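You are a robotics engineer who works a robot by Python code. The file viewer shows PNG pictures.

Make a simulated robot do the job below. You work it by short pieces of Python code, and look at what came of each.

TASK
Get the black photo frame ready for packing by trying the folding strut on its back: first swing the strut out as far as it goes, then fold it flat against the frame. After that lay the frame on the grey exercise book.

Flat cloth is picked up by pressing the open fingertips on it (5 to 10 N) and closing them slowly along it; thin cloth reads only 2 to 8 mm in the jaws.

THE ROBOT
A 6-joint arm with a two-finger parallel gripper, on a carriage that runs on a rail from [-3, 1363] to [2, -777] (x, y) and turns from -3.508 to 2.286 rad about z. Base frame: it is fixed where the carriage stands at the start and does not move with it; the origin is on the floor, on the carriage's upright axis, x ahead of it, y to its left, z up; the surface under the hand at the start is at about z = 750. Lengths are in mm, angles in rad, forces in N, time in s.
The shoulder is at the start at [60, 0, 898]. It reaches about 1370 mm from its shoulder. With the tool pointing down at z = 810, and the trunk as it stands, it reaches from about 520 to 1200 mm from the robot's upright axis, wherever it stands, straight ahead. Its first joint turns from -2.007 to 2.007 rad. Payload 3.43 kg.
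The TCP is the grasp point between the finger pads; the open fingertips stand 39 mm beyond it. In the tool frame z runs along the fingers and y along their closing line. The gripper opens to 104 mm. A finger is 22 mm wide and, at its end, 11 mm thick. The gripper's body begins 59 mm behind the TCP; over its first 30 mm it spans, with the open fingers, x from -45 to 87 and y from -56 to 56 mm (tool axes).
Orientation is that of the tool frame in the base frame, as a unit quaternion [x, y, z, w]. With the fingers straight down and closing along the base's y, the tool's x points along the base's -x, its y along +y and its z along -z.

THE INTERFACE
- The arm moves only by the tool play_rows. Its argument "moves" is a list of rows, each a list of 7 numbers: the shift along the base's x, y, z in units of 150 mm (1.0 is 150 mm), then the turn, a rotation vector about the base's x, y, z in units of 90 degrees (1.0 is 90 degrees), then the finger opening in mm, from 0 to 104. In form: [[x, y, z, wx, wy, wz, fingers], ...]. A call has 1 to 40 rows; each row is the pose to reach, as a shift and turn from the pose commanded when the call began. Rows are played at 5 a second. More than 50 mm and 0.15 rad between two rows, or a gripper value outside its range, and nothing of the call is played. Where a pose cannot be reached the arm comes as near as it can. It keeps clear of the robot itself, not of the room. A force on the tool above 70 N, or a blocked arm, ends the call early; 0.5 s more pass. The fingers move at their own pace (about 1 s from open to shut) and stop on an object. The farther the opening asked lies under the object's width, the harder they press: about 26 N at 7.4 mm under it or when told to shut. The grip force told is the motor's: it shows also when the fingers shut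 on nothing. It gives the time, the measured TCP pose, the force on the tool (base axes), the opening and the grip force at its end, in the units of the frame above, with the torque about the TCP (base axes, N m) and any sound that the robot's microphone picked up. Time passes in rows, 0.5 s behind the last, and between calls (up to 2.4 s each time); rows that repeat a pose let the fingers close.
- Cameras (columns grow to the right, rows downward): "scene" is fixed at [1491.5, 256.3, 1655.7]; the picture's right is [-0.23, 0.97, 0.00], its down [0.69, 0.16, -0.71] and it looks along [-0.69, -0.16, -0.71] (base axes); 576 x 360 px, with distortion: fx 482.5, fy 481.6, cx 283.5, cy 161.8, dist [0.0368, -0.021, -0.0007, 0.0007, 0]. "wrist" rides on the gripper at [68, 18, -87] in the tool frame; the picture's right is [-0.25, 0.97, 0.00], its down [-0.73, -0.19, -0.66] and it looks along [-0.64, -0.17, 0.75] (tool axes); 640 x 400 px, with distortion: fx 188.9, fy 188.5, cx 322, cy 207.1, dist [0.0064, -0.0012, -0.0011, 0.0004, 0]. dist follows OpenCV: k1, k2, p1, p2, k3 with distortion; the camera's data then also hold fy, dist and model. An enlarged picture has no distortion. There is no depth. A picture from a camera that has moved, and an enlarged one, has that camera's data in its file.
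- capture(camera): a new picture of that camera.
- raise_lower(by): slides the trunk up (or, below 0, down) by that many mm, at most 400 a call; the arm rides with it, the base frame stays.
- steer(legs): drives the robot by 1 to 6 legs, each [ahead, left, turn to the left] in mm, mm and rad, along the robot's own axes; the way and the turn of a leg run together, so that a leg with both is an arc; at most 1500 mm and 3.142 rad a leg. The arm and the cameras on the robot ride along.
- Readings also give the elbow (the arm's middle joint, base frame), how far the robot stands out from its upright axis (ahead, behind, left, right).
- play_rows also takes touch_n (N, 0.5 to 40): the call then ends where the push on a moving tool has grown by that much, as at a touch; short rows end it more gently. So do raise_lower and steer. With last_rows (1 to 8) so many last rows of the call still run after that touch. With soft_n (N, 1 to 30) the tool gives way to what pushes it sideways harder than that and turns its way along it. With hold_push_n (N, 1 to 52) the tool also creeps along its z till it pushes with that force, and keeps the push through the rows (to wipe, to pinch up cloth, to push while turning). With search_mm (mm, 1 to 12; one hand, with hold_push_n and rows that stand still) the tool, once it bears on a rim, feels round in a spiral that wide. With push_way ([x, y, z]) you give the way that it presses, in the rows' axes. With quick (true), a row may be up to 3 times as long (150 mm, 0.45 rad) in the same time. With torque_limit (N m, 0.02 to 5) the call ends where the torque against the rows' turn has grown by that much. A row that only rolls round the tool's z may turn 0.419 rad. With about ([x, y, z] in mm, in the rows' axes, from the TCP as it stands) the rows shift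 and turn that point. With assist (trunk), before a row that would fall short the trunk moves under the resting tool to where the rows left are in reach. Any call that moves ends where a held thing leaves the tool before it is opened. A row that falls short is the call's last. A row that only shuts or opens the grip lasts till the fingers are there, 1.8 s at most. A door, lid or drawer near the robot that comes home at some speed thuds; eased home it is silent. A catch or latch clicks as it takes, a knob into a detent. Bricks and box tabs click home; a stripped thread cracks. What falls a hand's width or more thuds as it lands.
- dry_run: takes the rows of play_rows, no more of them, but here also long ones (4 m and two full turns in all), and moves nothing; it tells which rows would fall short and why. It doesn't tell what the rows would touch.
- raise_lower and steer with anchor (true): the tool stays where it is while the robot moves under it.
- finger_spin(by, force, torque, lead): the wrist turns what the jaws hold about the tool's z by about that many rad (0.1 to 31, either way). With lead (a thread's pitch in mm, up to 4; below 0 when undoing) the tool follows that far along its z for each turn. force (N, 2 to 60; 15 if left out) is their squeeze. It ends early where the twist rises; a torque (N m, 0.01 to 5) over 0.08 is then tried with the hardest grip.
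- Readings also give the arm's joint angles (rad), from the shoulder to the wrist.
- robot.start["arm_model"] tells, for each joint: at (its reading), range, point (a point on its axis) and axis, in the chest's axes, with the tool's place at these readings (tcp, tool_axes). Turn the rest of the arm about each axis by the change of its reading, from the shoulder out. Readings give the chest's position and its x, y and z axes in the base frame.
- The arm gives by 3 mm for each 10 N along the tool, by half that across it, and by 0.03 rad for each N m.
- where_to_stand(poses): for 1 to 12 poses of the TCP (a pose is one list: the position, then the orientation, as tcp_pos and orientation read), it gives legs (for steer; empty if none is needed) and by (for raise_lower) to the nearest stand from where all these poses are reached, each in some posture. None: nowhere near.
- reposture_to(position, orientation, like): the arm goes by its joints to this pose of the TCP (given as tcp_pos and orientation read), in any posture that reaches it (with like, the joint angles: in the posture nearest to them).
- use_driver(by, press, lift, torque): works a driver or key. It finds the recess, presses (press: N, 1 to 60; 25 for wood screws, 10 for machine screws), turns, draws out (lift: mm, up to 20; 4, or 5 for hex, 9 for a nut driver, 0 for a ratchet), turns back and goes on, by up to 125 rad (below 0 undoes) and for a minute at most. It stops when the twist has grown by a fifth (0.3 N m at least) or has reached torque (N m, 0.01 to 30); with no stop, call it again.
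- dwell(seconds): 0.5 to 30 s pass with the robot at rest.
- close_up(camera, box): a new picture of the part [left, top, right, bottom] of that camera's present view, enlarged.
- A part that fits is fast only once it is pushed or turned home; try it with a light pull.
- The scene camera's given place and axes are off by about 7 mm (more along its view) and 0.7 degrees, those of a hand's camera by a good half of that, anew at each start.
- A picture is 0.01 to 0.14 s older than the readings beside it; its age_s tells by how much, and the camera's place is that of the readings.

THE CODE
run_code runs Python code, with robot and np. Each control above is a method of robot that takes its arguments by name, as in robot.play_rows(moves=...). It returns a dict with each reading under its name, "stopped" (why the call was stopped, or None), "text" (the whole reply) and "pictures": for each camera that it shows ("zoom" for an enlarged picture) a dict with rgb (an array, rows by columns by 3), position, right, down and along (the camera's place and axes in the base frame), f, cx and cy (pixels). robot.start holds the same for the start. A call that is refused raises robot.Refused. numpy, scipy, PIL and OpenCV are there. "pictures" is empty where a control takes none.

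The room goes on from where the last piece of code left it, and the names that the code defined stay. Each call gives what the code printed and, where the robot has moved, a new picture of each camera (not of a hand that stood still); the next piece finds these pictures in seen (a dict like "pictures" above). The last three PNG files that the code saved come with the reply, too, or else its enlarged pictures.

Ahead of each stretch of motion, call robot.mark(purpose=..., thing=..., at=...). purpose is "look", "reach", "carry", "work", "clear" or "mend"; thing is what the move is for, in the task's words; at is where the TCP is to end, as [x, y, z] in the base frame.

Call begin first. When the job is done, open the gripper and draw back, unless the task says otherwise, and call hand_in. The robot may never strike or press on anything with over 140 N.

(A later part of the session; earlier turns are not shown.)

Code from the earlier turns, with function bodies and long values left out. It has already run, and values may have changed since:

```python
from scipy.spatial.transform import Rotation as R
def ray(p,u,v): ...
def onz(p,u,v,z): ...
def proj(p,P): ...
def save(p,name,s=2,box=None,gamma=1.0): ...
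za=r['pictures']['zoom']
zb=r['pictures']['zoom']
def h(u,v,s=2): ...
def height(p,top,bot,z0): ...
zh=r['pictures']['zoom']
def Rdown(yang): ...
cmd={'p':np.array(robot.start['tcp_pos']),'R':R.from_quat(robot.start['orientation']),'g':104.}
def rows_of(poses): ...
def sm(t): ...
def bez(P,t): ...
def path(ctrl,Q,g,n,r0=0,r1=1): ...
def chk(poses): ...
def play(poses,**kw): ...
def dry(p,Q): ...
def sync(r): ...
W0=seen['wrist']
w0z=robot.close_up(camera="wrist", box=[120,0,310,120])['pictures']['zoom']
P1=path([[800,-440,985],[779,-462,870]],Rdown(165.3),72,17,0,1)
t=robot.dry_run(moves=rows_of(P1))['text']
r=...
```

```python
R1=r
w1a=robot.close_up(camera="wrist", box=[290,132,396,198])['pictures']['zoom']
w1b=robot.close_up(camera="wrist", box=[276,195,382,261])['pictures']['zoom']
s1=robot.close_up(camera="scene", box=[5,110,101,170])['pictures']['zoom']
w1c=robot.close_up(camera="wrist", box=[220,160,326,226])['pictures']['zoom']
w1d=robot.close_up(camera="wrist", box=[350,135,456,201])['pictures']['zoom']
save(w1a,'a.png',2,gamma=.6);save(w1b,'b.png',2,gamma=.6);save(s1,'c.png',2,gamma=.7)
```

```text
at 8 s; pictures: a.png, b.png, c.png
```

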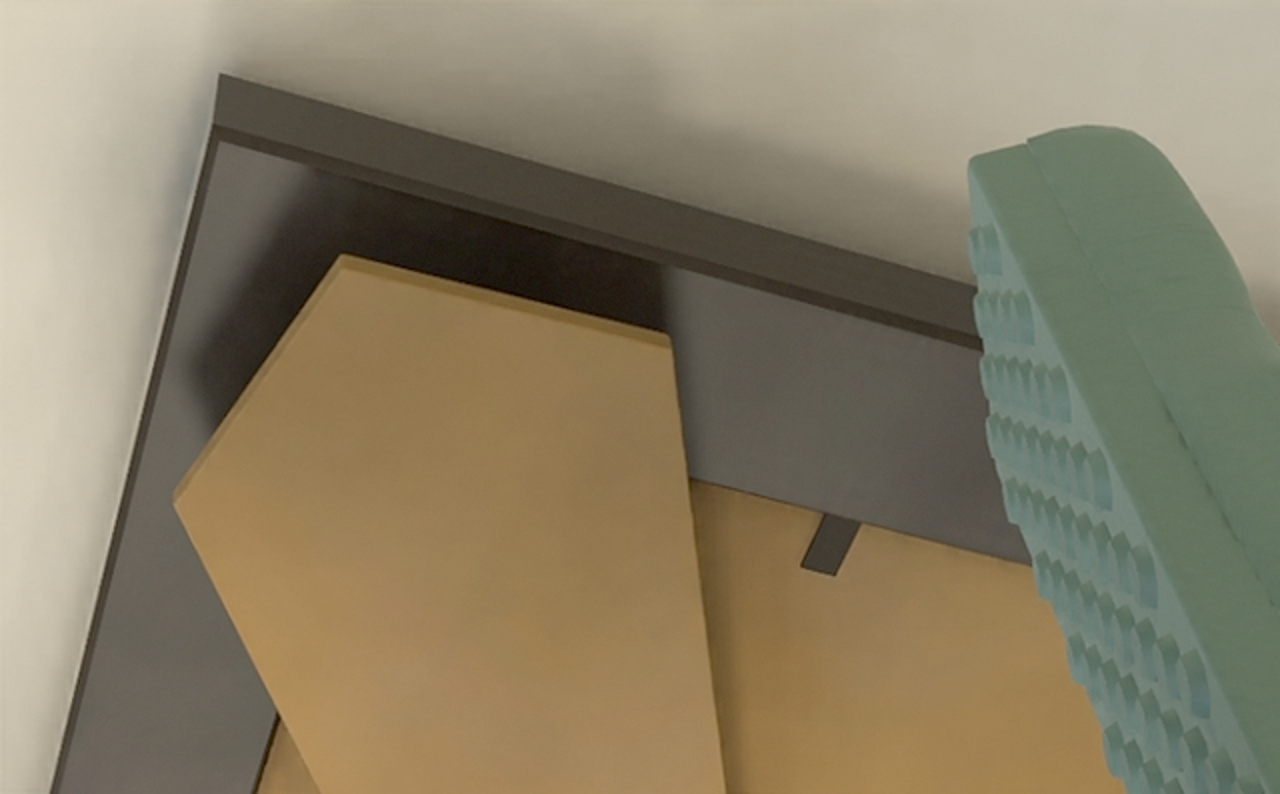

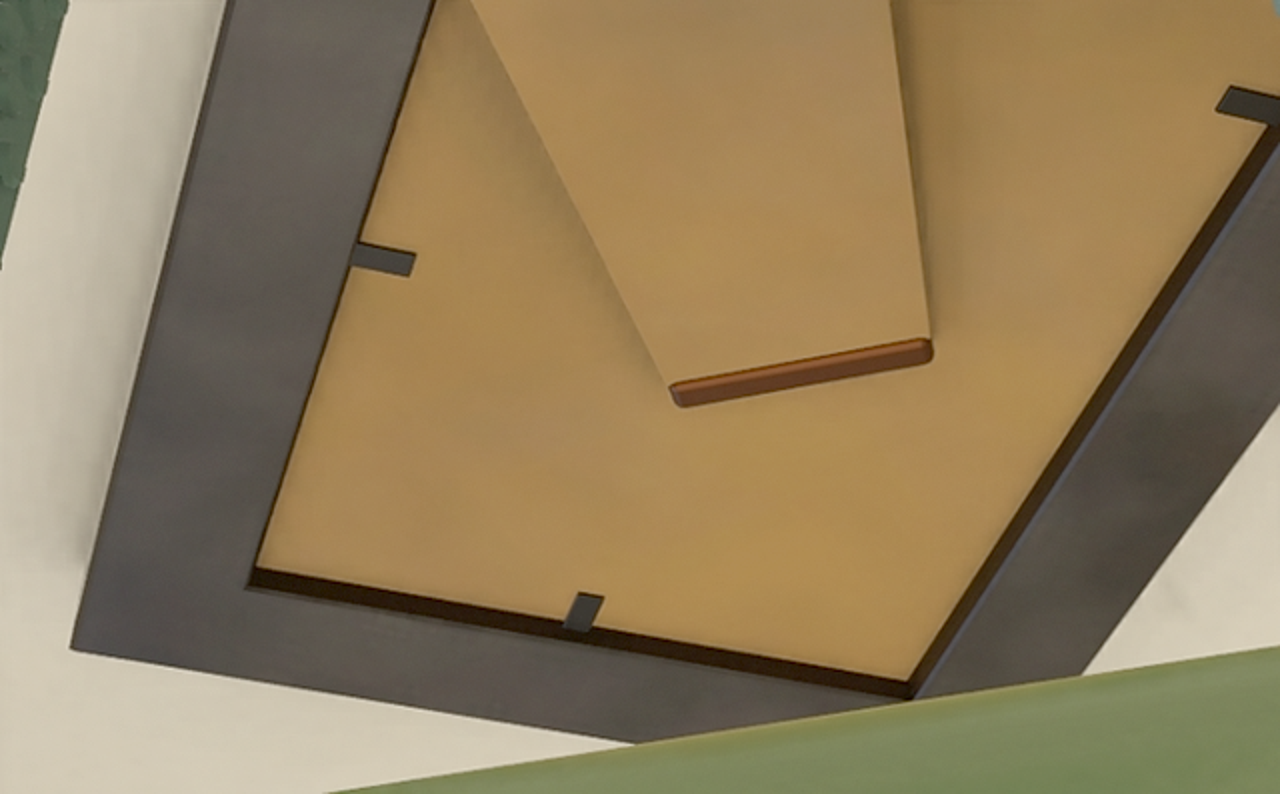

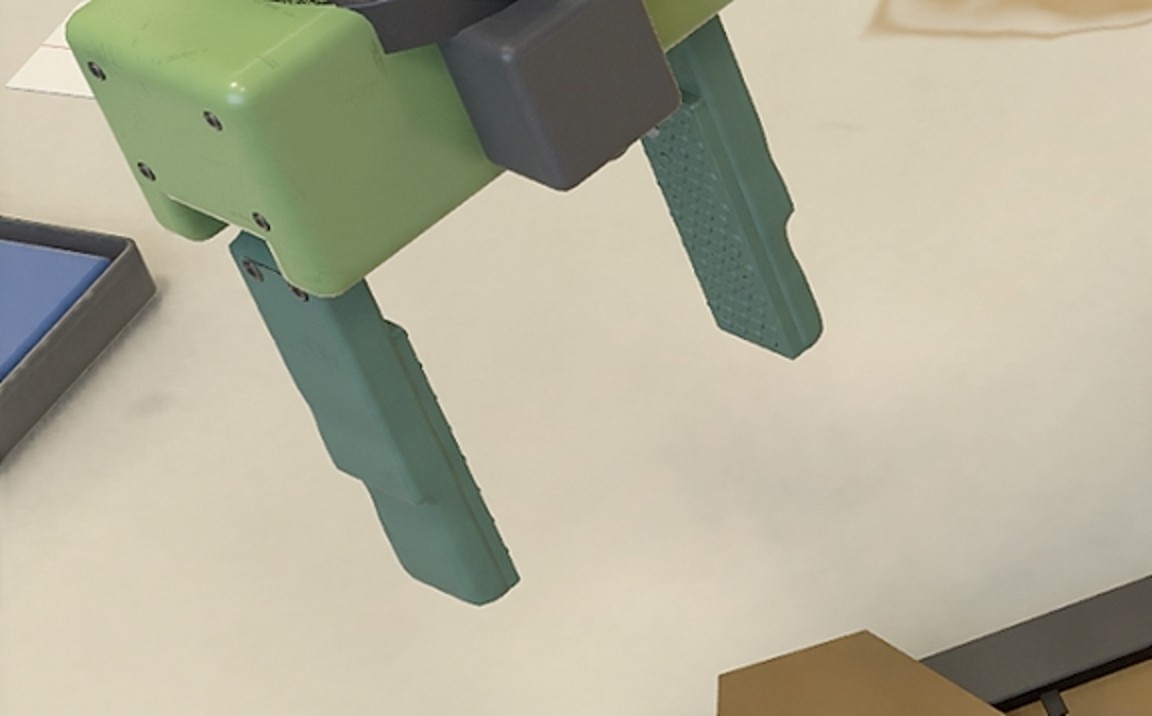

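```python
save(w1c,'d.png',2,gamma=.6);save(w1d,'e.png',2,gamma=.6);save(w0z,'f.png',2,gamma=.6)
```

```text
at 8 s; pictures: d.png, e.png, f.png
```

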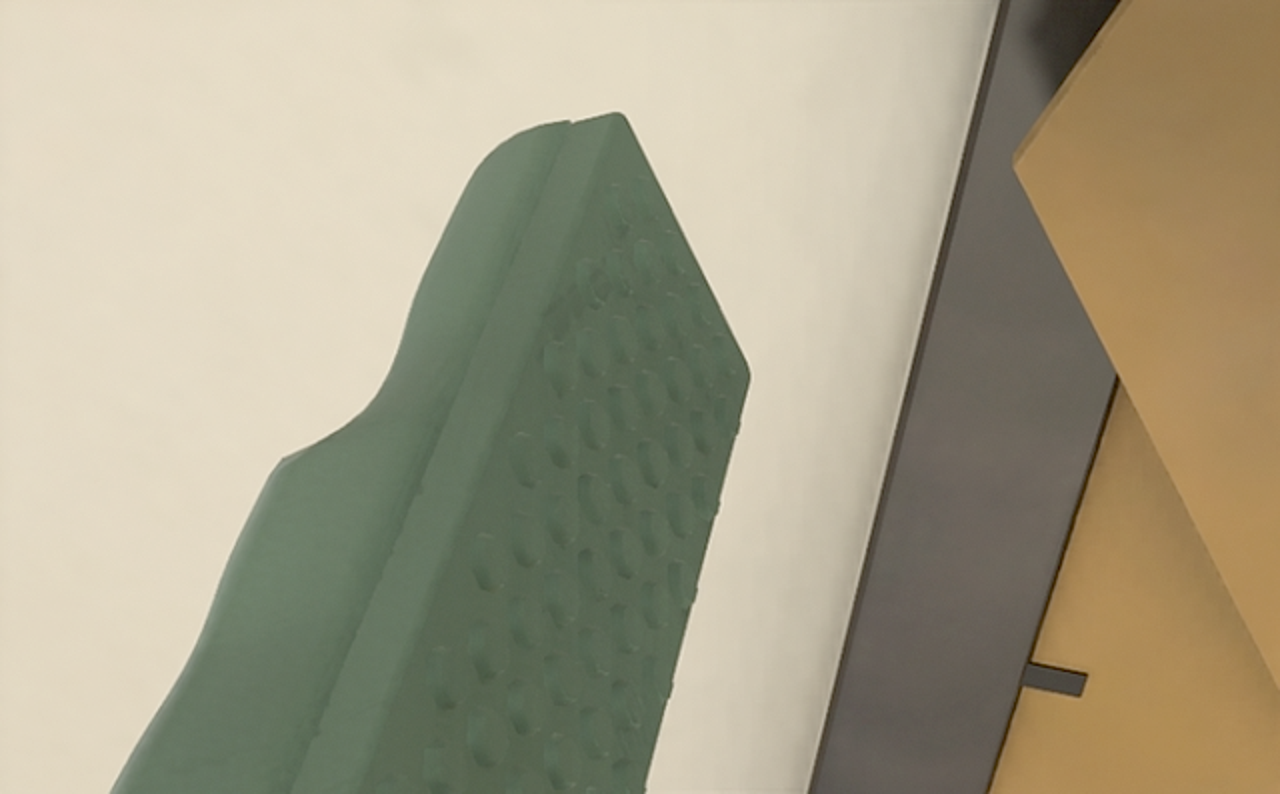

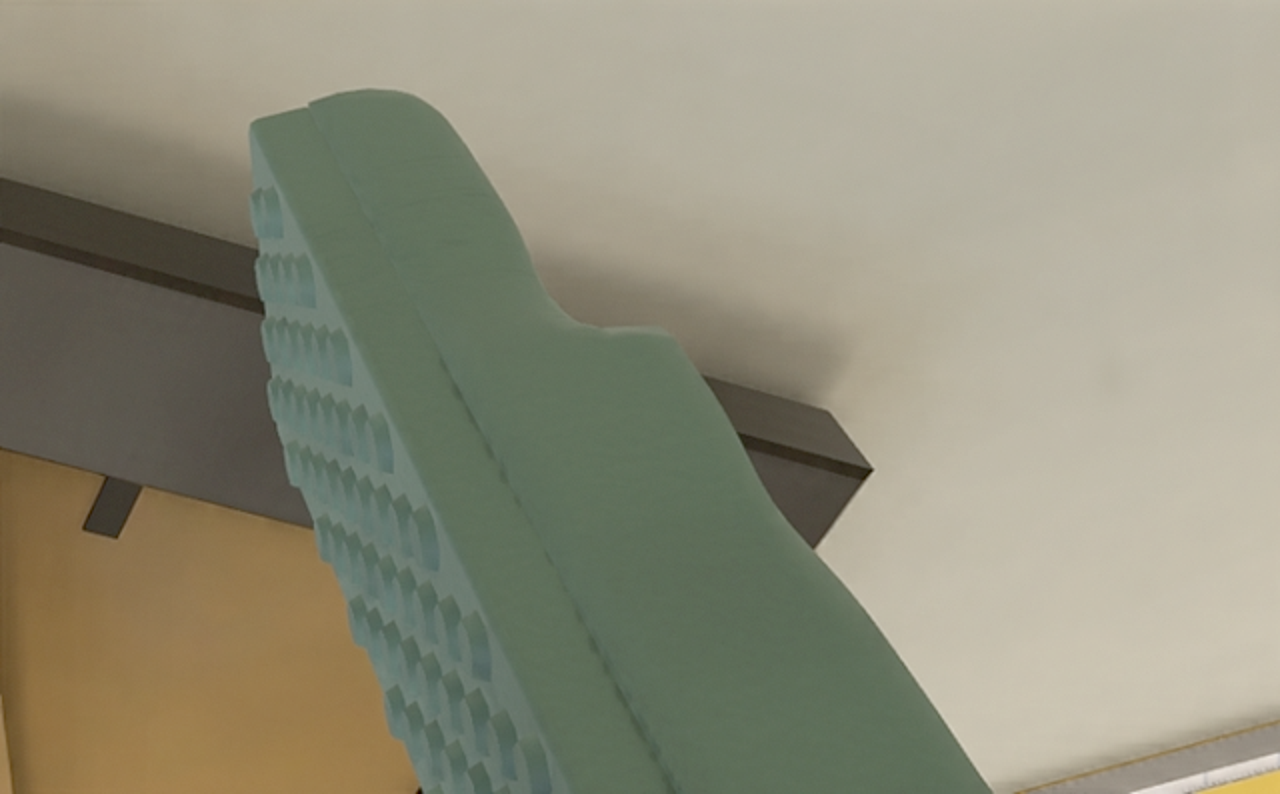

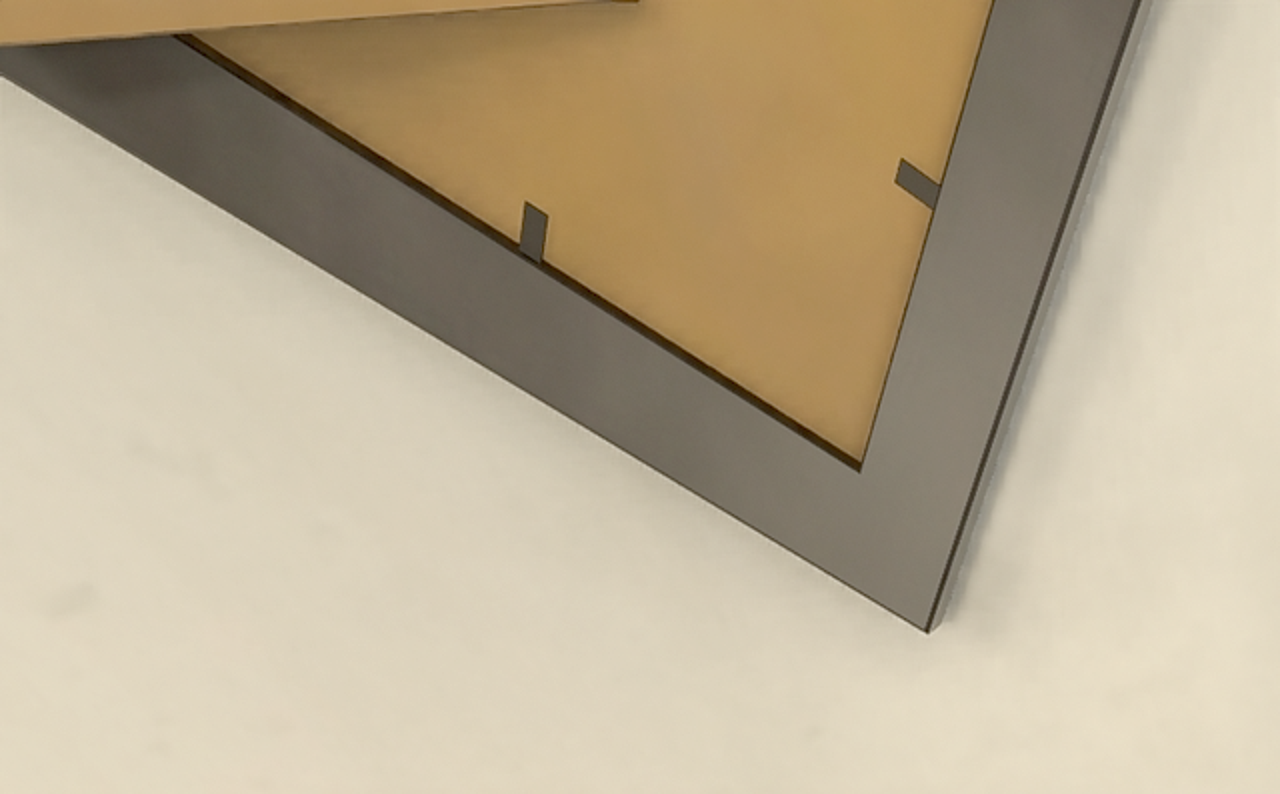

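```python
from scipy.optimize import least_squares
def corr(p,c):
    M=np.c_[p['right'],p['down'],p['along']]; U,_,Vt=np.linalg.svd(M); M=U@Vt
    q=dict(p); q['position']=np.array(p['position'])+M@c[:3]; M2=M@R.from_rotvec(c[3:6]).as_matrix()
    q['right'],q['down'],q['along']=M2.T; return q
# name: (init, sigma)
par={'sc':(np.zeros(6),[5,5,8,.008,.008,.008]),'wc':(np.zeros(6),[3,3,4,.005,.005,.005]),
 'v0':(np.zeros(6),[.7,.7,.7,.002,.002,.002]),'v1':(np.zeros(6),[.01,.01,.01,1e-5,1e-5,1e-5]),
 'zt':([750],[4]),'f0':([805,-370,np.radians(45)],[99,99,9]),'dim':([196,143,14,1.2,21,4],[99,99,99,1,99,99]),
 'S1':([802,-467,775],[99]*3),'T':([773,-484,777],[99]*3),'S2':([753,-460,775],[99]*3),'B1':([822,-360,763],[99]*3),'B2':([791,-352,763],[99]*3),'th':([2.5],[9]),'pad':([10.5,39],[1,.3])}
sg={'A':(-1,-1),'B':(-1,1),'C':(1,1),'D':(1,-1)}
def fpt(P,n,f='f0'):
    k,kind=n.split('_'); L,W,H,ch,bw,rd=P['dim']; a,b=sg[k.upper()]
    if k.isupper(): ins,z={'bot':(0,0),'ch':(0,H-ch),'top':(ch,H)}[kind]
    else: ins,z={'top':(bw,H),'bot':(bw,H-rd)}[kind]
    cx,cy,yw=P[f]; u=np.array([np.cos(yw),np.sin(yw),0]); v=np.array([-np.sin(yw),np.cos(yw),0])
    return np.array([cx,cy,P['zt'][0]+z])+a*(L/2-ins)*u+b*(W/2-ins)*v
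def padpt(rd,sx,sy):
    return lambda P: np.array(rd['tcp_pos'])+R.from_quat(rd['orientation']).apply([sx*P['pad'][0],sy*rd['gripper_width']/2,P['pad'][1]])
def pt(P,n):
    if callable(n): return n(P)
    if n in P: return P[n]
    if n.endswith('_u'): return P[n[:-2]]-np.array([0.03,0.1,1])*P['th'][0]
    return fpt(P,n)
obs=[]
def add(p,cam,lst,s=2):
    for n,uv in lst: obs.append((p,cam,n,np.array(h(*uv,s))))
add(za,['sc'],[('A_ch',(91,332)),('B_top',(748,90)),('b_top',(685,182)),('b_bot',(685,198)),('S1',(126,365)),('T',(130,258)),('S2',(277,212)),('B1',(560,560)),('B2',(668,456))])
add(zb,['sc'],[('D_ch',(350,598)),('D_bot',(367,639)),('C_ch',(1059,306)),('C_bot',(1071,345)),('c_top',(920,277)),('d_top',(428,478))])
add(w1a,['wc','v1'],[('A_bot',(219,73)),('A_ch',(212,125)),('A_top',(218,141)),('T',(341,266)),('S1',(174,505)),('S2',(672,348)),('T_u',(342,254)),('S2_u',(669,335)),(padpt(R1,1,1),(968,158))])
add(w1b,['wc','v1'],[('D_ch',(71,649)),('d_top',(247,587)),('d_bot',(256,566)),('c_bot',(908,682)),('B1',(668,386)),('B2',(929,338))])
add(w1d,['wc','v1'],[('B_bot',(829,410)),('B_ch',(875,470))])
add(w1c,['wc','v1'],[(padpt(R1,1,-1),(623,111)),(padpt(R1,-1,-1),(751,373))])
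add(w0z,['wc','v0'],[('D_ch',(929,634)),('D_bot',(941,623)),('d_top',(861,473))])
add(s1,['sc'],[(padpt(R1,1,1),(719,328)),(padpt(R1,-1,1),(794,360)),(padpt(R1,-1,-1),(521,579))])
def solve(show=True):
    keys=list(par); x0=np.concatenate([np.array(par[k][0],float) for k in keys]); sig=np.concatenate([np.array(par[k][1],float) for k in keys])
    def un(x):
        P={};i=0
        for k in keys: n=len(par[k][0]); P[k]=x[i:i+n]; i+=n
        return P
    def res(y):
        P=un(x0+y*sig); o=[]
        for p,cam,n,uv in obs:
            o.append((proj(corr(p,sum(P[c] for c in cam)),pt(P,n))-uv)/0.8)
        return np.r_[np.concatenate(o),y]
    s=least_squares(res,np.zeros(len(x0))); P=un(x0+s.x*sig); sd=un(np.sqrt(np.diag(np.linalg.inv(s.jac.T@s.jac)))*sig)
    if show:
        with np.printoptions(precision=3):
            for k in keys: print(k,P[k],'+-',sd[k])
        rr=s.fun[:2*len(obs)].reshape(-1,2)*.8; print('rms',rr.std(),[(o[2] if isinstance(o[2],str) else i,e.round(1)) for i,(o,e) in enumerate(zip(obs,rr)) if abs(e).max()>1.5])
    return P
P=solve()
hb=(P['B1']+P['B2'])/2; ax=P['B1']-P['B2']; print(hb,np.linalg.norm(ax),np.degrees(np.arctan2(ax[1],ax[0])))
ax[2]=0; ax/=np.linalg.norm(ax); sd_=np.array([ax[1],-ax[0],0])
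for k in ('S1','T','S2'):
    d=P[k]-hb; print(k,d@sd_,d@ax,d[2],np.degrees(np.arctan2(d[2],d@sd_)))
```

```text
sc [ 1.702 10.848  8.287 -0.004  0.009 -0.001] +- [2.762 2.994 3.312 0.002 0.002 0.002]
wc [-0.455 -2.253 -0.787  0.001  0.001  0.   ] +- [0.287 0.354 0.314 0.002 0.002 0.001]
v0 [-1.041 -0.929 -1.116  0.004 -0.003 -0.001] +- [0.58  0.589 0.647 0.002 0.002 0.002]
v1 [ 0.  0.  0. -0.  0.  0.] +- [0.01 0.01 0.01 0.   0.   0.  ]
zt [746.473] +- [0.519]
f0 [ 817.011 -345.883    0.78 ] +- [0.298 0.369 0.002]
dim [193.486 141.154  12.777   0.792  21.477   4.115] +- [0.429 0.338 0.231 0.09  0.116 0.26 ]
S1 [ 816.037 -440.279  773.251] +- [0.212 0.245 0.498]
T [ 790.21  -453.946  775.728] +- [0.153 0.207 0.51 ]
S2 [ 769.381 -432.588  773.917] +- [0.159 0.246 0.509]
B1 [ 835.28  -336.789  760.397] +- [0.355 0.461 0.514]
B2 [ 803.556 -328.804  760.312] +- [0.342 0.469 0.52 ]
th [1.955] +- [0.247]
pad [10.39  38.934] +- [0.078 0.298]
rms 0.5664448232927721 [('D_ch', array([-0. ,  1.6])), ('d_bot', array([-2.2, -0.5]))]
[ 819.42 -332.8   760.35] 32.71399717087301 -14.127409005086124
S1 105.05759709366238 22.955263794435968 12.896044945042831 6.998170043162198
T 124.61489329871605 1.245277011849564 15.373756834950768 7.03305056012841
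S2 108.98611934560866 -24.166728428902818 13.561902062567128 7.093250996736938
at 8 s; pictures: none, as the robot has not moved
```

```python
tabs={'t1':[(za,(464,302)),(w1a,(801,568))],'t2':[(za,(478,296)),(w1a,(835,575))],
't3':[(za,(378,612)),(w1b,(417,254)),(w0z,(526,202))],'t4':[(za,(382,624)),(w1b,(409,277)),(w0z,(548,215))],
't5':[(zb,(650,366)),(w1b,(579,593)),(w0z,(896,180))],'t6':[(zb,(667,360)),(w1b,(604,596)),(w0z,(902,159))],
't7':[(za,(701,302)),(w1b,(1230,86))],'t8':[(za,(706,313)),(w1b,(1215,110))]}
camof={id(za):['sc'],id(zb):['sc'],id(zh):['sc'],id(w1a):['wc','v1'],id(w1b):['wc','v1'],id(w0z):['wc','v0']}
for k,l in tabs.items():
    par[k]=(list(onz(corr(l[0][0],P['sc']),*h(*l[0][1]),757)),[99]*3)
    for p,uv in l: add(p,camof[id(p)],[(k,uv)])
P=solve()
zz=robot.close_up(camera="wrist", box=[310,215,370,255])['pictures']['zoom']; save(zz,'a.png',2,gamma=.55)
zz2=robot.close_up(camera="scene", box=[88,156,122,178])['pictures']['zoom']; save(zz2,'b.png',2,gamma=.55)
czh=corr(zh,P['sc'])
print(height(czh,h(476,520),h(476,549),757)); print(height(czh,h(428,508),h(428,524),758.3))
for uv in [(428,495),(476,520),(738,272),(692,247)]: print(onz(czh,*h(*uv),760.8))
```

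```text
sc [ 3.829 11.453  6.71  -0.003  0.008 -0.001] +- [2.614 2.886 3.091 0.002 0.002 0.002]
wc [-0.633 -2.514 -0.91  -0.001  0.002  0.001] +- [0.279 0.327 0.311 0.002 0.002 0.001]
v0 [-1.212 -1.357 -0.493  0.004 -0.002 -0.001] +- [0.573 0.559 0.591 0.002 0.002 0.002]
v1 [ 0.  0.  0. -0.  0.  0.] +- [0.01 0.01 0.01 0.   0.   0.  ]
zt [746.494] +- [0.511]
f0 [ 817.103 -345.48     0.78 ] +- [0.286 0.324 0.002]
dim [193.958 141.37   12.75    0.79   21.498   4.073] +- [0.372 0.322 0.228 0.09  0.115 0.258]
S1 [ 816.085 -440.105  773.194] +- [0.211 0.236 0.494]
T [ 790.225 -453.819  775.692] +- [0.153 0.201 0.507]
S2 [ 769.375 -432.435  773.89 ] +- [0.158 0.239 0.505]
B1 [ 835.375 -336.334  760.392] +- [0.347 0.423 0.51 ]
B2 [ 803.591 -328.356  760.326] +- [0.338 0.431 0.515]
th [1.948] +- [0.247]
pad [10.414 38.933] +- [0.077 0.298]
t1 [ 770.395 -394.11   756.279] +- [0.241 0.318 0.526]
t2 [ 767.733 -391.824  756.475] +- [0.244 0.322 0.526]
t3 [ 853.117 -368.106  756.239] +- [0.315 0.371 0.491]
t4 [ 855.838 -365.434  756.449] +- [0.319 0.375 0.492]
t5 [ 867.709 -300.563  756.21 ] +- [0.4   0.457 0.524]
t6 [ 865.292 -298.095  755.988] +- [0.402 0.459 0.525]
t7 [ 758.641 -345.223  756.177] +- [0.312 0.406 0.528]
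t8 [ 761.297 -342.652  756.206] +- [0.315 0.41  0.528]
rms 0.5254741221916828 [('D_ch', array([-0.1,  1.7])), ('d_bot', array([-2.5, -0.3]))]
(array([ 836.82, -331.73,  757.  ]), array([ 836.27, -331.11,  760.23]))
(array([ 836.16, -336.1 ,  758.3 ]), array([ 835.86, -335.76,  760.08]))
[ 835.07 -335.97  760.8 ]
[ 836.7  -330.73  760.8 ]
[ 805.92 -322.54  760.8 ]
[ 804.18 -327.69  760.8 ]
at 8 s; pictures: a.png, b.png
```

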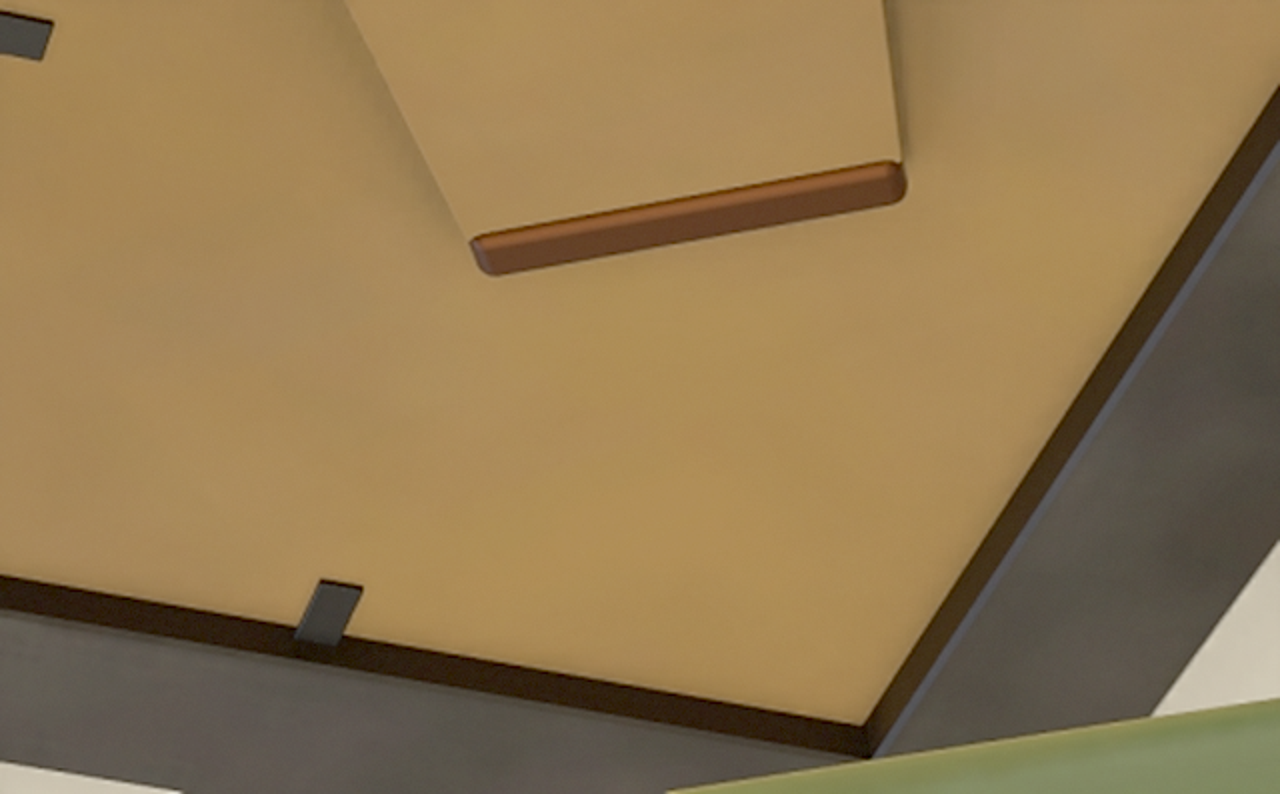

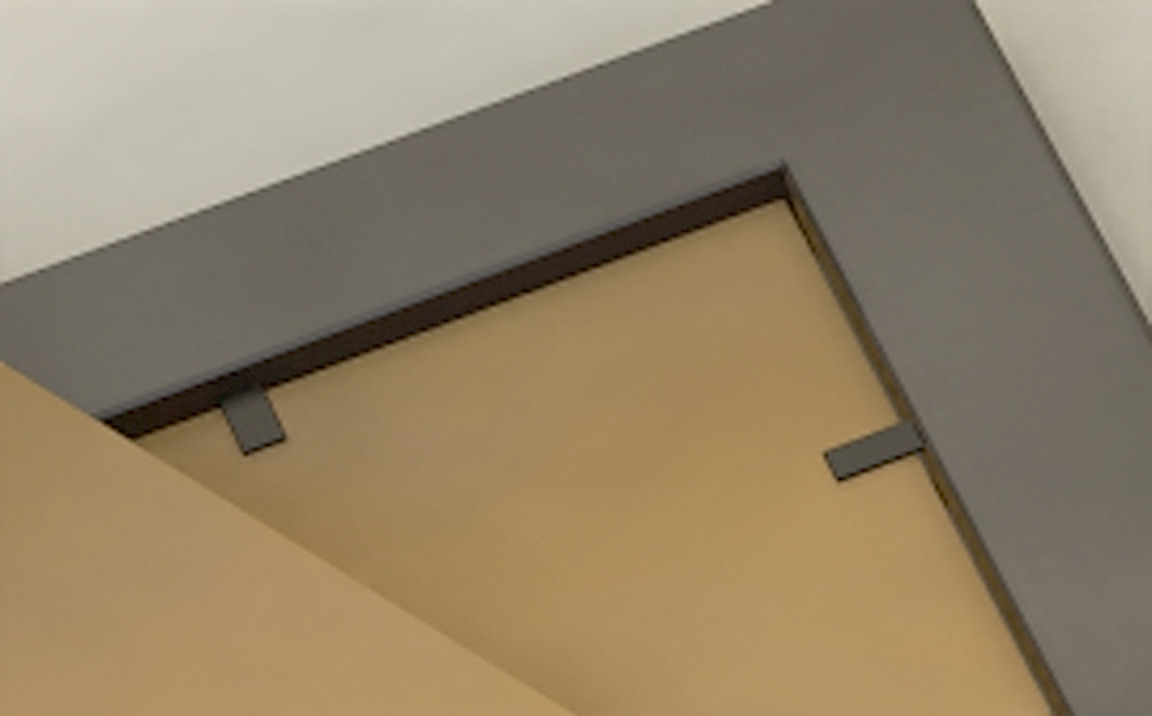

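```python
robot.mark(purpose="reach",thing="folding strut of the black photo frame",at=[792.7,-436.3,806])
off=cmd['p']-np.array(R1['tcp_pos']); print(off)
G=np.array([792.7,-436.3,806])+off*0.6
P2=path([G+[0,0,35],G],Rdown(165.9),60,9,0,1); chk(P2)
R2=play(P2)
w2a=robot.close_up(camera="wrist", box=[268,130,388,205])['pictures']['zoom']
w2b=robot.close_up(camera="wrist", box=[270,190,400,270])['pictures']['zoom']
s2=robot.close_up(camera="scene", box=[45,140,141,200])['pictures']['zoom']
save(w2a,'a.png',2,gamma=.6);save(w2b,'b.png',2,gamma=.6);save(s2,'c.png',2,gamma=.7)
```

```text
[-1.2  1.   1.4]
max step 11.55845737641684 0.0017381468270888205
time: 10.3
tcp_pos: [792.4, -435.0, 806.9]
orientation: [-0.614, 0.789, -0.001, -0.001]
force: [0.1, -0.5, -1.0]
moment: [-0.03, 0.01, -0.01]
gripper_width: 59.9
finger_force: 0.0
joint angles: [0.035, 0.787, 0.0, 1.981, -0.005, 0.372, -1.349]
elbow: [581.0, -430.5, 1433.5]
joints allow a turn about the tool's z of: [4.363, -1.571]
trunk travel left (down, up): [-593.0, 397.0]
robot x, y, heading: [-0.1, -412.5, 0.006]
stands out: [852.0, 289.0, 2005.0, 596.0]
chest position: [0.9, -410.9, 977.2]
chest axes: [[1.0, 0.003, 0.0], [-0.003, 1.0, 0.0], [0.0, 0.0, 1.0]]
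at 10 s; pictures: scene, wrist, a.png, b.png, c.png
```

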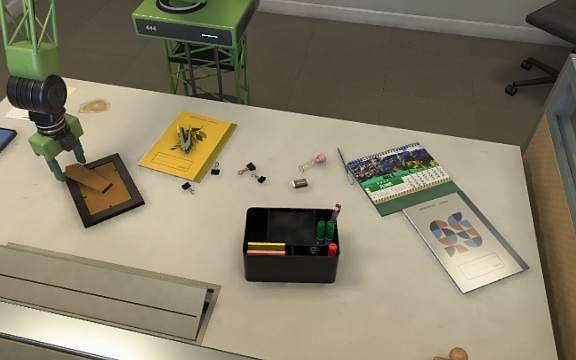

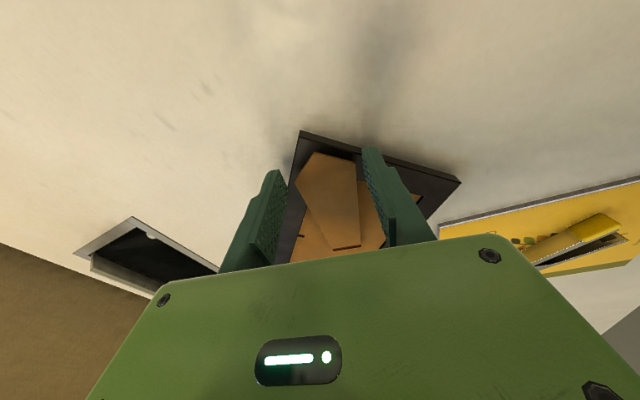

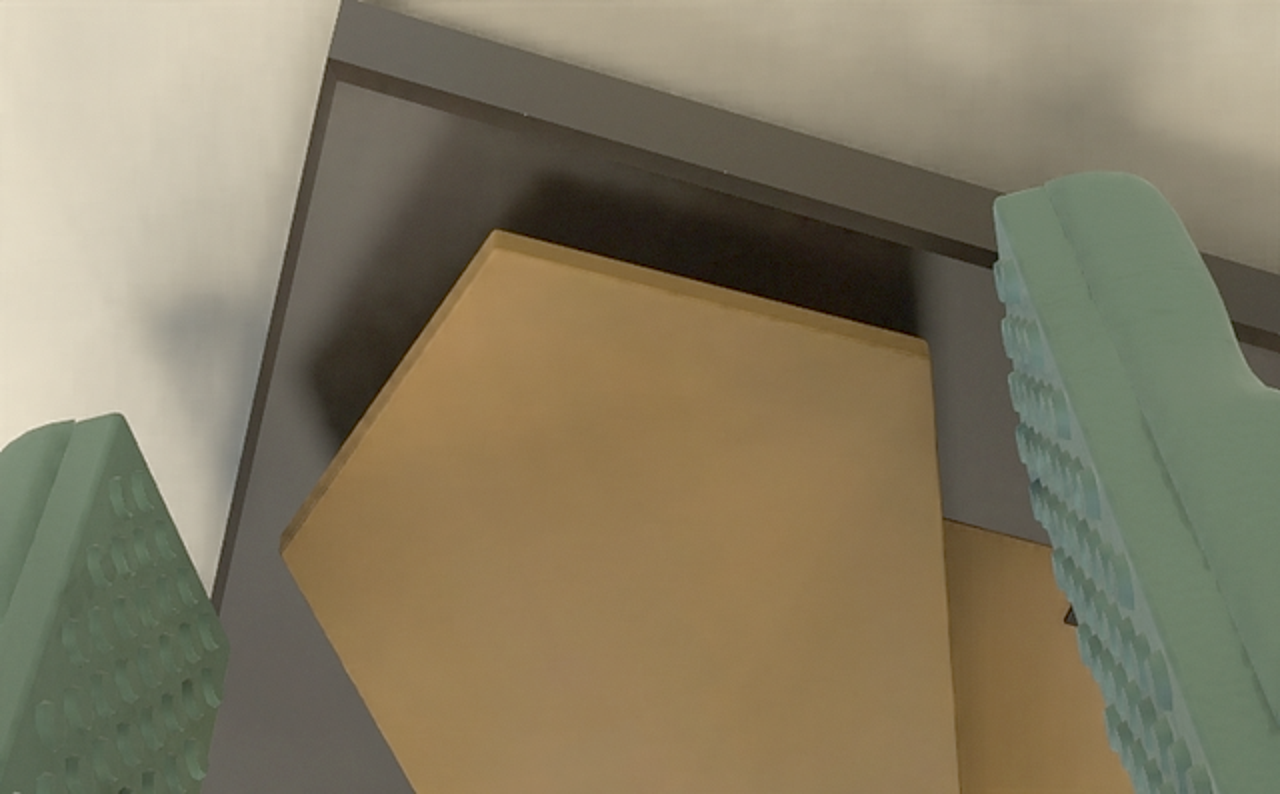

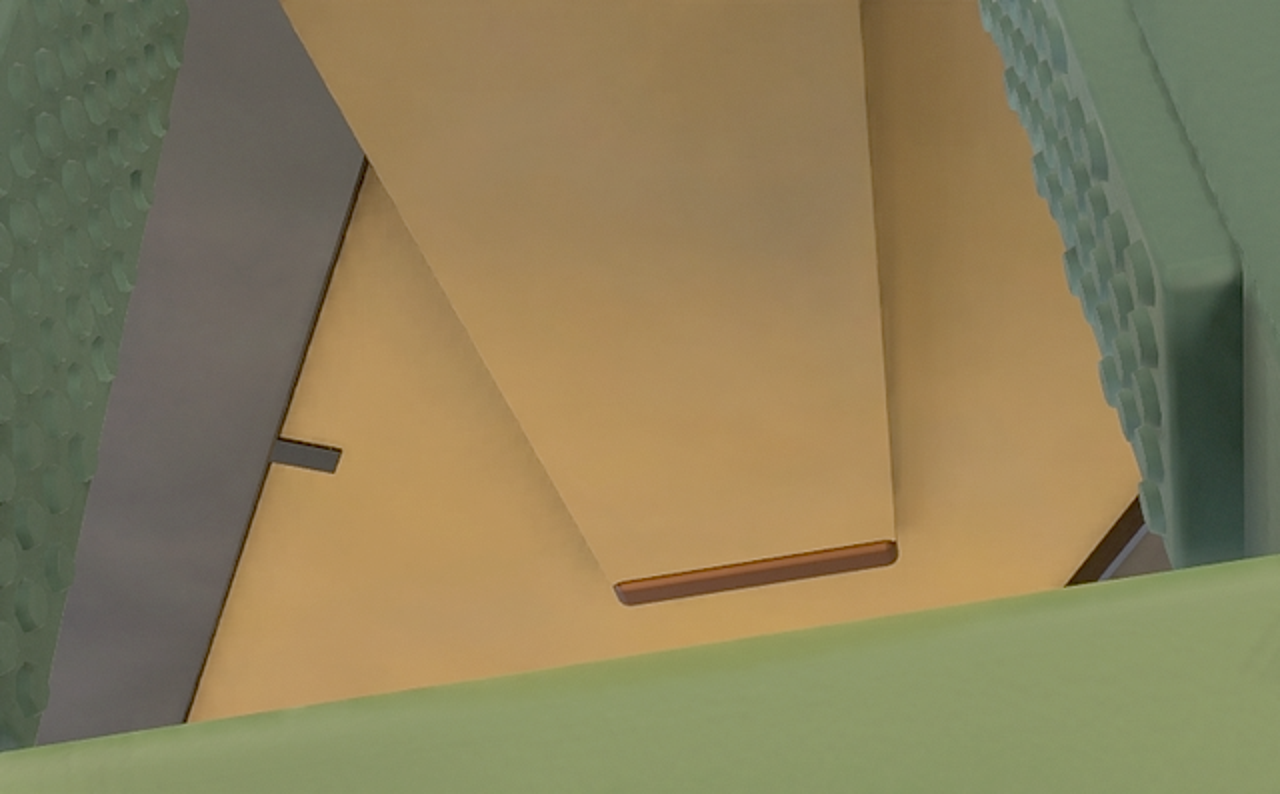

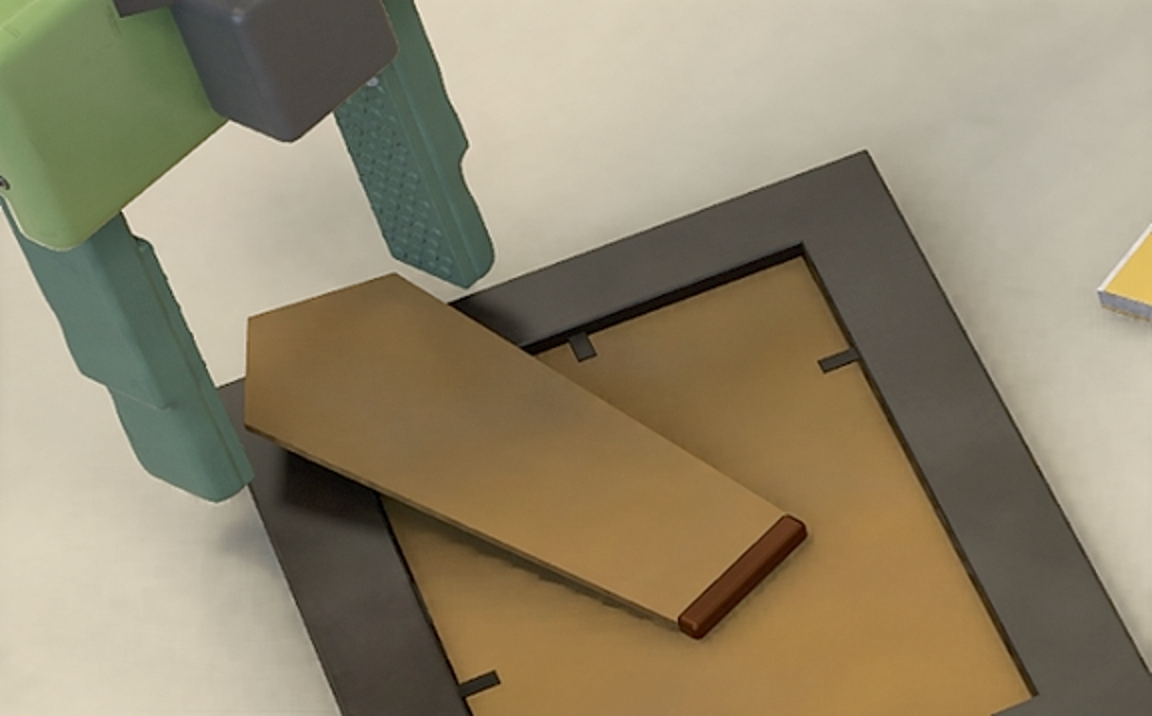

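```python
def padv(rd,sx,sy,pic,v):
    # pad corner, carried by the per-view pose correction v (given in that view's camera axes)
    M=np.c_[pic['right'],pic['down'],pic['along']]; o=np.array(pic['position']); f=padpt(rd,sx,sy)
    return lambda P: o+M@P[v][:3]+R.from_rotvec(M@P[v][3:]).apply(f(P)-o)
# free the first view's pose too
par['v1']=(np.zeros(6),[.7,.7,.7,.002,.002,.002]); par['v2']=par['v1']
obs[:]=[o for o in obs if not callable(o[2]) and not (isinstance(o[2],str) and o[2] in('b_bot','c_bot','d_bot'))]
add(w1a,['wc'],[(padpt(R1,1,1),(968,158))]); add(w1c,['wc'],[(padpt(R1,1,-1),(623,111)),(padpt(R1,-1,-1),(751,373))])
add(s1,['sc'],[(padv(R1,1,1,w1a,'v1'),(719,328)),(padv(R1,-1,1,w1a,'v1'),(794,360)),(padv(R1,-1,-1,w1a,'v1'),(521,579))])
add(w2a,['wc','v2'],[('A_ch',(328,58)),('A_top',(337,80)),('T',(495,248)),('T_u',(496,229)),('S1',(281,555)),('S2',(931,357)),('S2_u',(927,340))])
add(w2a,['wc'],[(padpt(R2,1,1),(993,198)),(padpt(R2,1,-1),(122,412)),(padpt(R2,-1,-1),(231,648))])
add(w2b,['wc','v2'],[('B1',(613,586)),('B2',(894,540)),('t3',(342,451)),('t4',(335,473))])
add(s2,['sc'],[(padv(R2,1,1,w2a,'v2'),(394,256)),(padv(R2,-1,1,w2a,'v2'),(467,289)),(padv(R2,-1,-1,w2a,'v2'),(255,476))])
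P=solve()
hb=(P['B1']+P['B2'])/2; ax=P['B1']-P['B2']; print(hb,np.linalg.norm(ax),np.degrees(np.arctan2(ax[1],ax[0])))
ax[2]=0; ax/=np.linalg.norm(ax); sd_=np.array([ax[1],-ax[0],0])
for k in ('S1','T','S2'):
    d=P[k]-hb; print(k,d@sd_,d@ax,d[2],np.degrees(np.arctan2(d[2],d@sd_)))
for sx in(1,-1):
    for sy in (1,-1):
        d=padv(R2,sx,sy,w2a,'v2')(P)-hb; print(sx,sy,d@sd_,d@ax,d[2])
```

```text
sc [ 0.584 10.024  7.774 -0.005  0.01  -0.001] +- [2.68  3.052 2.919 0.002 0.002 0.002]
wc [-0.075 -1.761 -0.051  0.004  0.002  0.   ] +- [0.334 0.369 0.292 0.002 0.002 0.001]
v0 [-1.363 -1.497 -0.12   0.003 -0.002 -0.001] +- [0.59  0.593 0.612 0.002 0.002 0.002]
v1 [ 0.112  0.099  0.518 -0.003 -0.     0.001] +- [0.49  0.503 0.469 0.001 0.001 0.001]
zt [746.244] +- [0.661]
f0 [ 817.074 -344.892    0.779] +- [0.52  0.5   0.002]
dim [193.077 141.15   12.78    0.847  21.194   4.   ] +- [ 0.383  0.311  0.227  0.062  0.122 99.   ]
S1 [ 816.097 -439.077  773.118] +- [0.496 0.502 0.648]
T [ 790.294 -452.705  775.572] +- [0.485 0.499 0.66 ]
S2 [ 769.517 -431.416  773.691] +- [0.478 0.512 0.656]
B1 [ 835.425 -335.824  760.259] +- [0.542 0.562 0.651]
B2 [ 803.688 -327.817  760.121] +- [0.535 0.568 0.654]
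th [2.048] +- [0.148]
pad [10.405 38.914] +- [0.06  0.298]
t1 [ 770.551 -393.225  756.13 ] +- [0.506 0.535 0.671]
t2 [ 767.9   -390.943  756.323] +- [0.507 0.537 0.671]
t3 [ 853.035 -367.587  756.268] +- [0.533 0.536 0.63 ]
t4 [ 855.718 -364.916  756.424] +- [0.534 0.537 0.631]
t5 [ 867.588 -300.271  756.001] +- [0.573 0.569 0.672]
t6 [ 865.175 -297.808  755.777] +- [0.575 0.57  0.673]
t7 [ 758.878 -344.505  756.002] +- [0.535 0.567 0.672]
t8 [ 761.527 -341.95   756.03 ] +- [0.537 0.568 0.672]
v2 [-0.879  1.84  -0.407 -0.001  0.001 -0.   ] +- [0.476 0.491 0.471 0.002 0.002 0.002]
rms 1.0975972252331125 [('D_ch', array([-0.1,  1.5])), (51, array([-3.1, -2.5])), (52, array([-4.7, -1.8])), (53, array([-3.6, -0.7])), (55, array([-1.5, -0.5])), (64, array([1.5, 4. ])), (65, array([6.1, 1.1])), (66, array([5.3, 0.2])), (73, array([ 2.7, -1.4]))]
[ 819.56 -331.82  760.19] 32.73161747164469 -14.159287730648309
S1 104.84352695863834 22.882408046689573 12.928268450376095 7.029663498861933
T 124.36965410941157 1.1969445468915134 15.38156653866929 7.050323109821121
S2 108.80953847191716 -24.15577482183342 13.500634373927824 7.072874322020136
1 1 116.22842342439756 -29.95256983729998 9.372461712283894
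1 -1 116.26044767754559 29.947420222179367 9.385319452633667
-1 1 95.4179604287496 -29.941434519531267 9.328450203158809
-1 -1 95.44998468189762 29.958555539948083 9.341307943508355
at 10 s; pictures: none, as the robot has not moved
```

```python
wk={id(R1):'g1',id(R2):'g2'}; par['g1']=([0],[.7]); par['g2']=([0],[.7])
def padpt(rd,sx,sy):
    return lambda P: np.array(rd['tcp_pos'])+R.from_quat(rd['orientation']).apply([sx*P['pad'][0],sy*(rd['gripper_width']+(P[wk[id(rd)]][0] if id(rd) in wk else 0))/2,P['pad'][1]])
obs[:]=[o for o in obs if not callable(o[2])]
add(w1a,['wc'],[(padpt(R1,1,1),(968,158))]); add(w1c,['wc'],[(padpt(R1,1,-1),(623,111)),(padpt(R1,-1,-1),(751,373))])
add(s1,['sc'],[(padv(R1,1,1,w1a,'v1'),(719,328)),(padv(R1,-1,1,w1a,'v1'),(794,360)),(padv(R1,-1,-1,w1a,'v1'),(521,579))])
add(w2a,['wc'],[(padpt(R2,1,1),(993,198)),(padpt(R2,1,-1),(122,412)),(padpt(R2,-1,-1),(231,648))])
add(s2,['sc'],[(padv(R2,1,1,w2a,'v2'),(394,256)),(padv(R2,-1,1,w2a,'v2'),(467,289)),(padv(R2,-1,-1,w2a,'v2'),(255,476))])
P=solve()
hb=(P['B1']+P['B2'])/2; ax=P['B1']-P['B2']; print(hb,np.linalg.norm(ax),np.degrees(np.arctan2(ax[1],ax[0])))
ax[2]=0; ax/=np.linalg.norm(ax); sd_=np.array([ax[1],-ax[0],0])
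for k in ('S1','T','S2'):
    d=P[k]-hb; print(k,d@sd_,d@ax,d[2],np.degrees(np.arctan2(d[2],d@sd_)))
for sx in(1,-1):
    for sy in (1,-1):
        d=padv(R2,sx,sy,w2a,'v2')(P)-hb; print(sx,sy,d@sd_,d@ax,d[2])
print(padv(R2,0,0,w2a,'v2')(P)+[0,0,39],cmd['p'],padv(R1,0,0,w1a,'v1')(P)+[0,0,39])
```

```text
sc [ 3.867  8.382 -9.499 -0.005  0.013 -0.003] +- [2.776 3.088 4.092 0.002 0.002 0.002]
wc [-0.152 -1.181 -2.74   0.004  0.002  0.001] +- [0.342 0.388 0.539 0.002 0.002 0.001]
v0 [-0.329 -0.682  0.248  0.001  0.     0.   ] +- [0.615 0.609 0.616 0.002 0.002 0.002]
v1 [ 0.392 -0.32  -0.227 -0.002 -0.     0.001] +- [0.493 0.51  0.485 0.001 0.001 0.001]
zt [745.402] +- [0.679]
f0 [ 816.589 -344.213    0.779] +- [0.528 0.514 0.002]
dim [195.656 143.36   12.964   0.855  21.517   4.   ] +- [ 0.58   0.484  0.233  0.063  0.135 99.   ]
S1 [ 815.843 -439.621  772.546] +- [0.5   0.512 0.657]
T [ 789.628 -453.436  774.948] +- [0.499 0.516 0.671]
S2 [ 768.452 -431.786  773.108] +- [0.512 0.518 0.666]
B1 [ 835.316 -334.958  759.657] +- [0.545 0.583 0.662]
B2 [ 803.1   -326.813  759.537] +- [0.547 0.595 0.664]
th [2.092] +- [0.152]
pad [10.576 38.946] +- [0.067 0.298]
t1 [ 769.489 -393.065  755.327] +- [0.538 0.538 0.688]
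t2 [ 766.795 -390.749  755.529] +- [0.542 0.54  0.687]
t3 [ 853.254 -367.118  755.518] +- [0.537 0.544 0.644]
t4 [ 855.966 -364.421  755.688] +- [0.538 0.546 0.645]
t5 [ 867.907 -299.065  755.357] +- [0.579 0.606 0.684]
t6 [ 865.465 -296.572  755.132] +- [0.58  0.609 0.685]
t7 [ 757.622 -343.681  755.301] +- [0.578 0.586 0.686]
t8 [ 760.313 -341.096  755.333] +- [0.577 0.588 0.686]
v2 [-0.582  1.042 -0.261  0.001  0.001 -0.001] +- [0.48  0.509 0.472 0.002 0.002 0.002]
g1 [1.076] +- [0.265]
g2 [1.966] +- [0.236]
rms 0.9278407036839795 [(62, array([-4.5, -2.2])), (63, array([-3.3, -1.7])), (64, array([-2.4, -1. ])), (68, array([4.5, 3. ])), (69, array([3.5, 1.8])), (70, array([2.8, 0.5])), (72, array([ 1.9, -0.4])), (73, array([ 1.8, -0.1]))]
[ 819.21 -330.89  759.6 ] 33.23042612496062 -14.188281974891067
S1 106.24317787658201 23.389005297374904 12.94818021507433 6.948544321873775
T 126.06195636944281 1.3599526992079467 15.351021473307924 6.942930982555544
S2 110.26348247825652 -24.475937752250427 13.510180730419165 6.985424204823227
1 1 117.82164808503305 -30.806104413943682 9.228818635358152
1 -1 117.79299349591362 31.06031476533048 9.216348612180013
-1 1 96.66924558540703 -30.81591615991031 9.156309841955704
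-1 -1 96.64059099628754 31.05050301936384 9.143839818777565
[ 793.04 -434.88  807.78] [ 791.98 -435.7   806.84] [ 779.9  -463.01  868.72]
at 10 s; pictures: none, as the robot has not moved
```

```python
G=cmd['p']+np.array([-0.3,0,-2.6]); QG=cmd['R']
offs=cmd['p']-(padv(R2,0,0,w2a,'v2')(P)+[0,0,39])   # commanded minus fitted
HP=hb+offs-sd_*1.0+np.array([0,0,-1.0])   # hinge point in commanded coordinates
kx=np.cross(sd_,[0,0,1.])   # +rotation opens the strut
def arc(a,g=43,dz=0):
    Q=R.from_rotvec(kx*np.radians(a)); return (HP+Q.apply(G-HP)+[0,0,dz],Q*QG,g)
print(robot.dry_run(moves=rows_of([arc(a) for a in range(0,70,5)]))['text'])
R3=play([(G,QG,54),(G,QG,48),(G,QG,43),(G,QG,43)])
w3=robot.close_up(camera="wrist", box=[268,125,388,200])['pictures']['zoom']
s3=robot.close_up(camera="scene", box=[50,140,190,230])['pictures']['zoom']
save(w3,'a.png',1.5,gamma=.6)
if 43.5<R3['gripper_width']<50 and R3['finger_force']>5:
    robot.mark(purpose="work",thing="folding strut: swing it out as far as it goes",at=list(map(float,arc(15)[0])))
    R4=play([arc(15*sm(i/7)) for i in range(1,8)])
    w4=robot.close_up(camera="wrist", box=[250,100,480,260])['pictures']['zoom']
    s4=robot.close_up(camera="scene", box=[50,140,190,230])['pictures']['zoom']
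    save(w4,'b.png',1.5,gamma=.6); save(s4,'c.png',2,gamma=.7)
```

```text
every row is in reach
time: 11.4
tcp_pos: [792.7, -434.9, 803.5]
orientation: [-0.614, 0.789, 0.0, -0.001]
force: [0.4, -0.8, 0.0]
mean force: [-0.69, 0.17, 0.36]
moment: [-0.04, -0.1, 0.07]
gripper_width: 47.8
finger_force: 14.0
joint angles: [0.035, 0.791, 0.0, 1.981, -0.007, 0.368, -1.347]
elbow: [585.4, -426.4, 1431.2]
joints allow a turn about the tool's z of: [4.363, -1.571]
trunk travel left (down, up): [-593.0, 397.0]
robot x, y, heading: [-0.1, -412.5, 0.006]
stands out: [852.0, 289.0, 2005.0, 596.0]
chest position: [0.9, -410.9, 977.2]
chest axes: [[1.0, 0.003, 0.0], [-0.003, 1.0, 0.0], [0.0, 0.0, 1.0]]
time: 13.5
tcp_pos: [795.9, -421.1, 830.1]
orientation: [-0.61, 0.782, -0.079, -0.102]
force: [-0.3, -1.5, 0.4]
moment: [0.0, -0.03, 0.02]
gripper_width: 47.8
finger_force: 14.1
joint angles: [-0.056, 0.777, 0.0, 1.936, -0.478, 0.56, -0.841]
elbow: [575.8, -382.6, 1439.1]
joints allow a turn about the tool's z of: [3.84, -2.094]
trunk travel left (down, up): [-593.0, 397.0]
robot x, y, heading: [-0.1, -412.5, 0.006]
stands out: [882.0, 289.0, 2005.0, 596.0]
chest position: [1.4, -412.3, 978.5]
chest axes: [[1.0, 0.003, 0.0], [-0.003, 1.0, 0.0], [0.0, 0.0, 1.0]]
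at 14 s; pictures: scene, wrist, a.png, b.png, c.png
```

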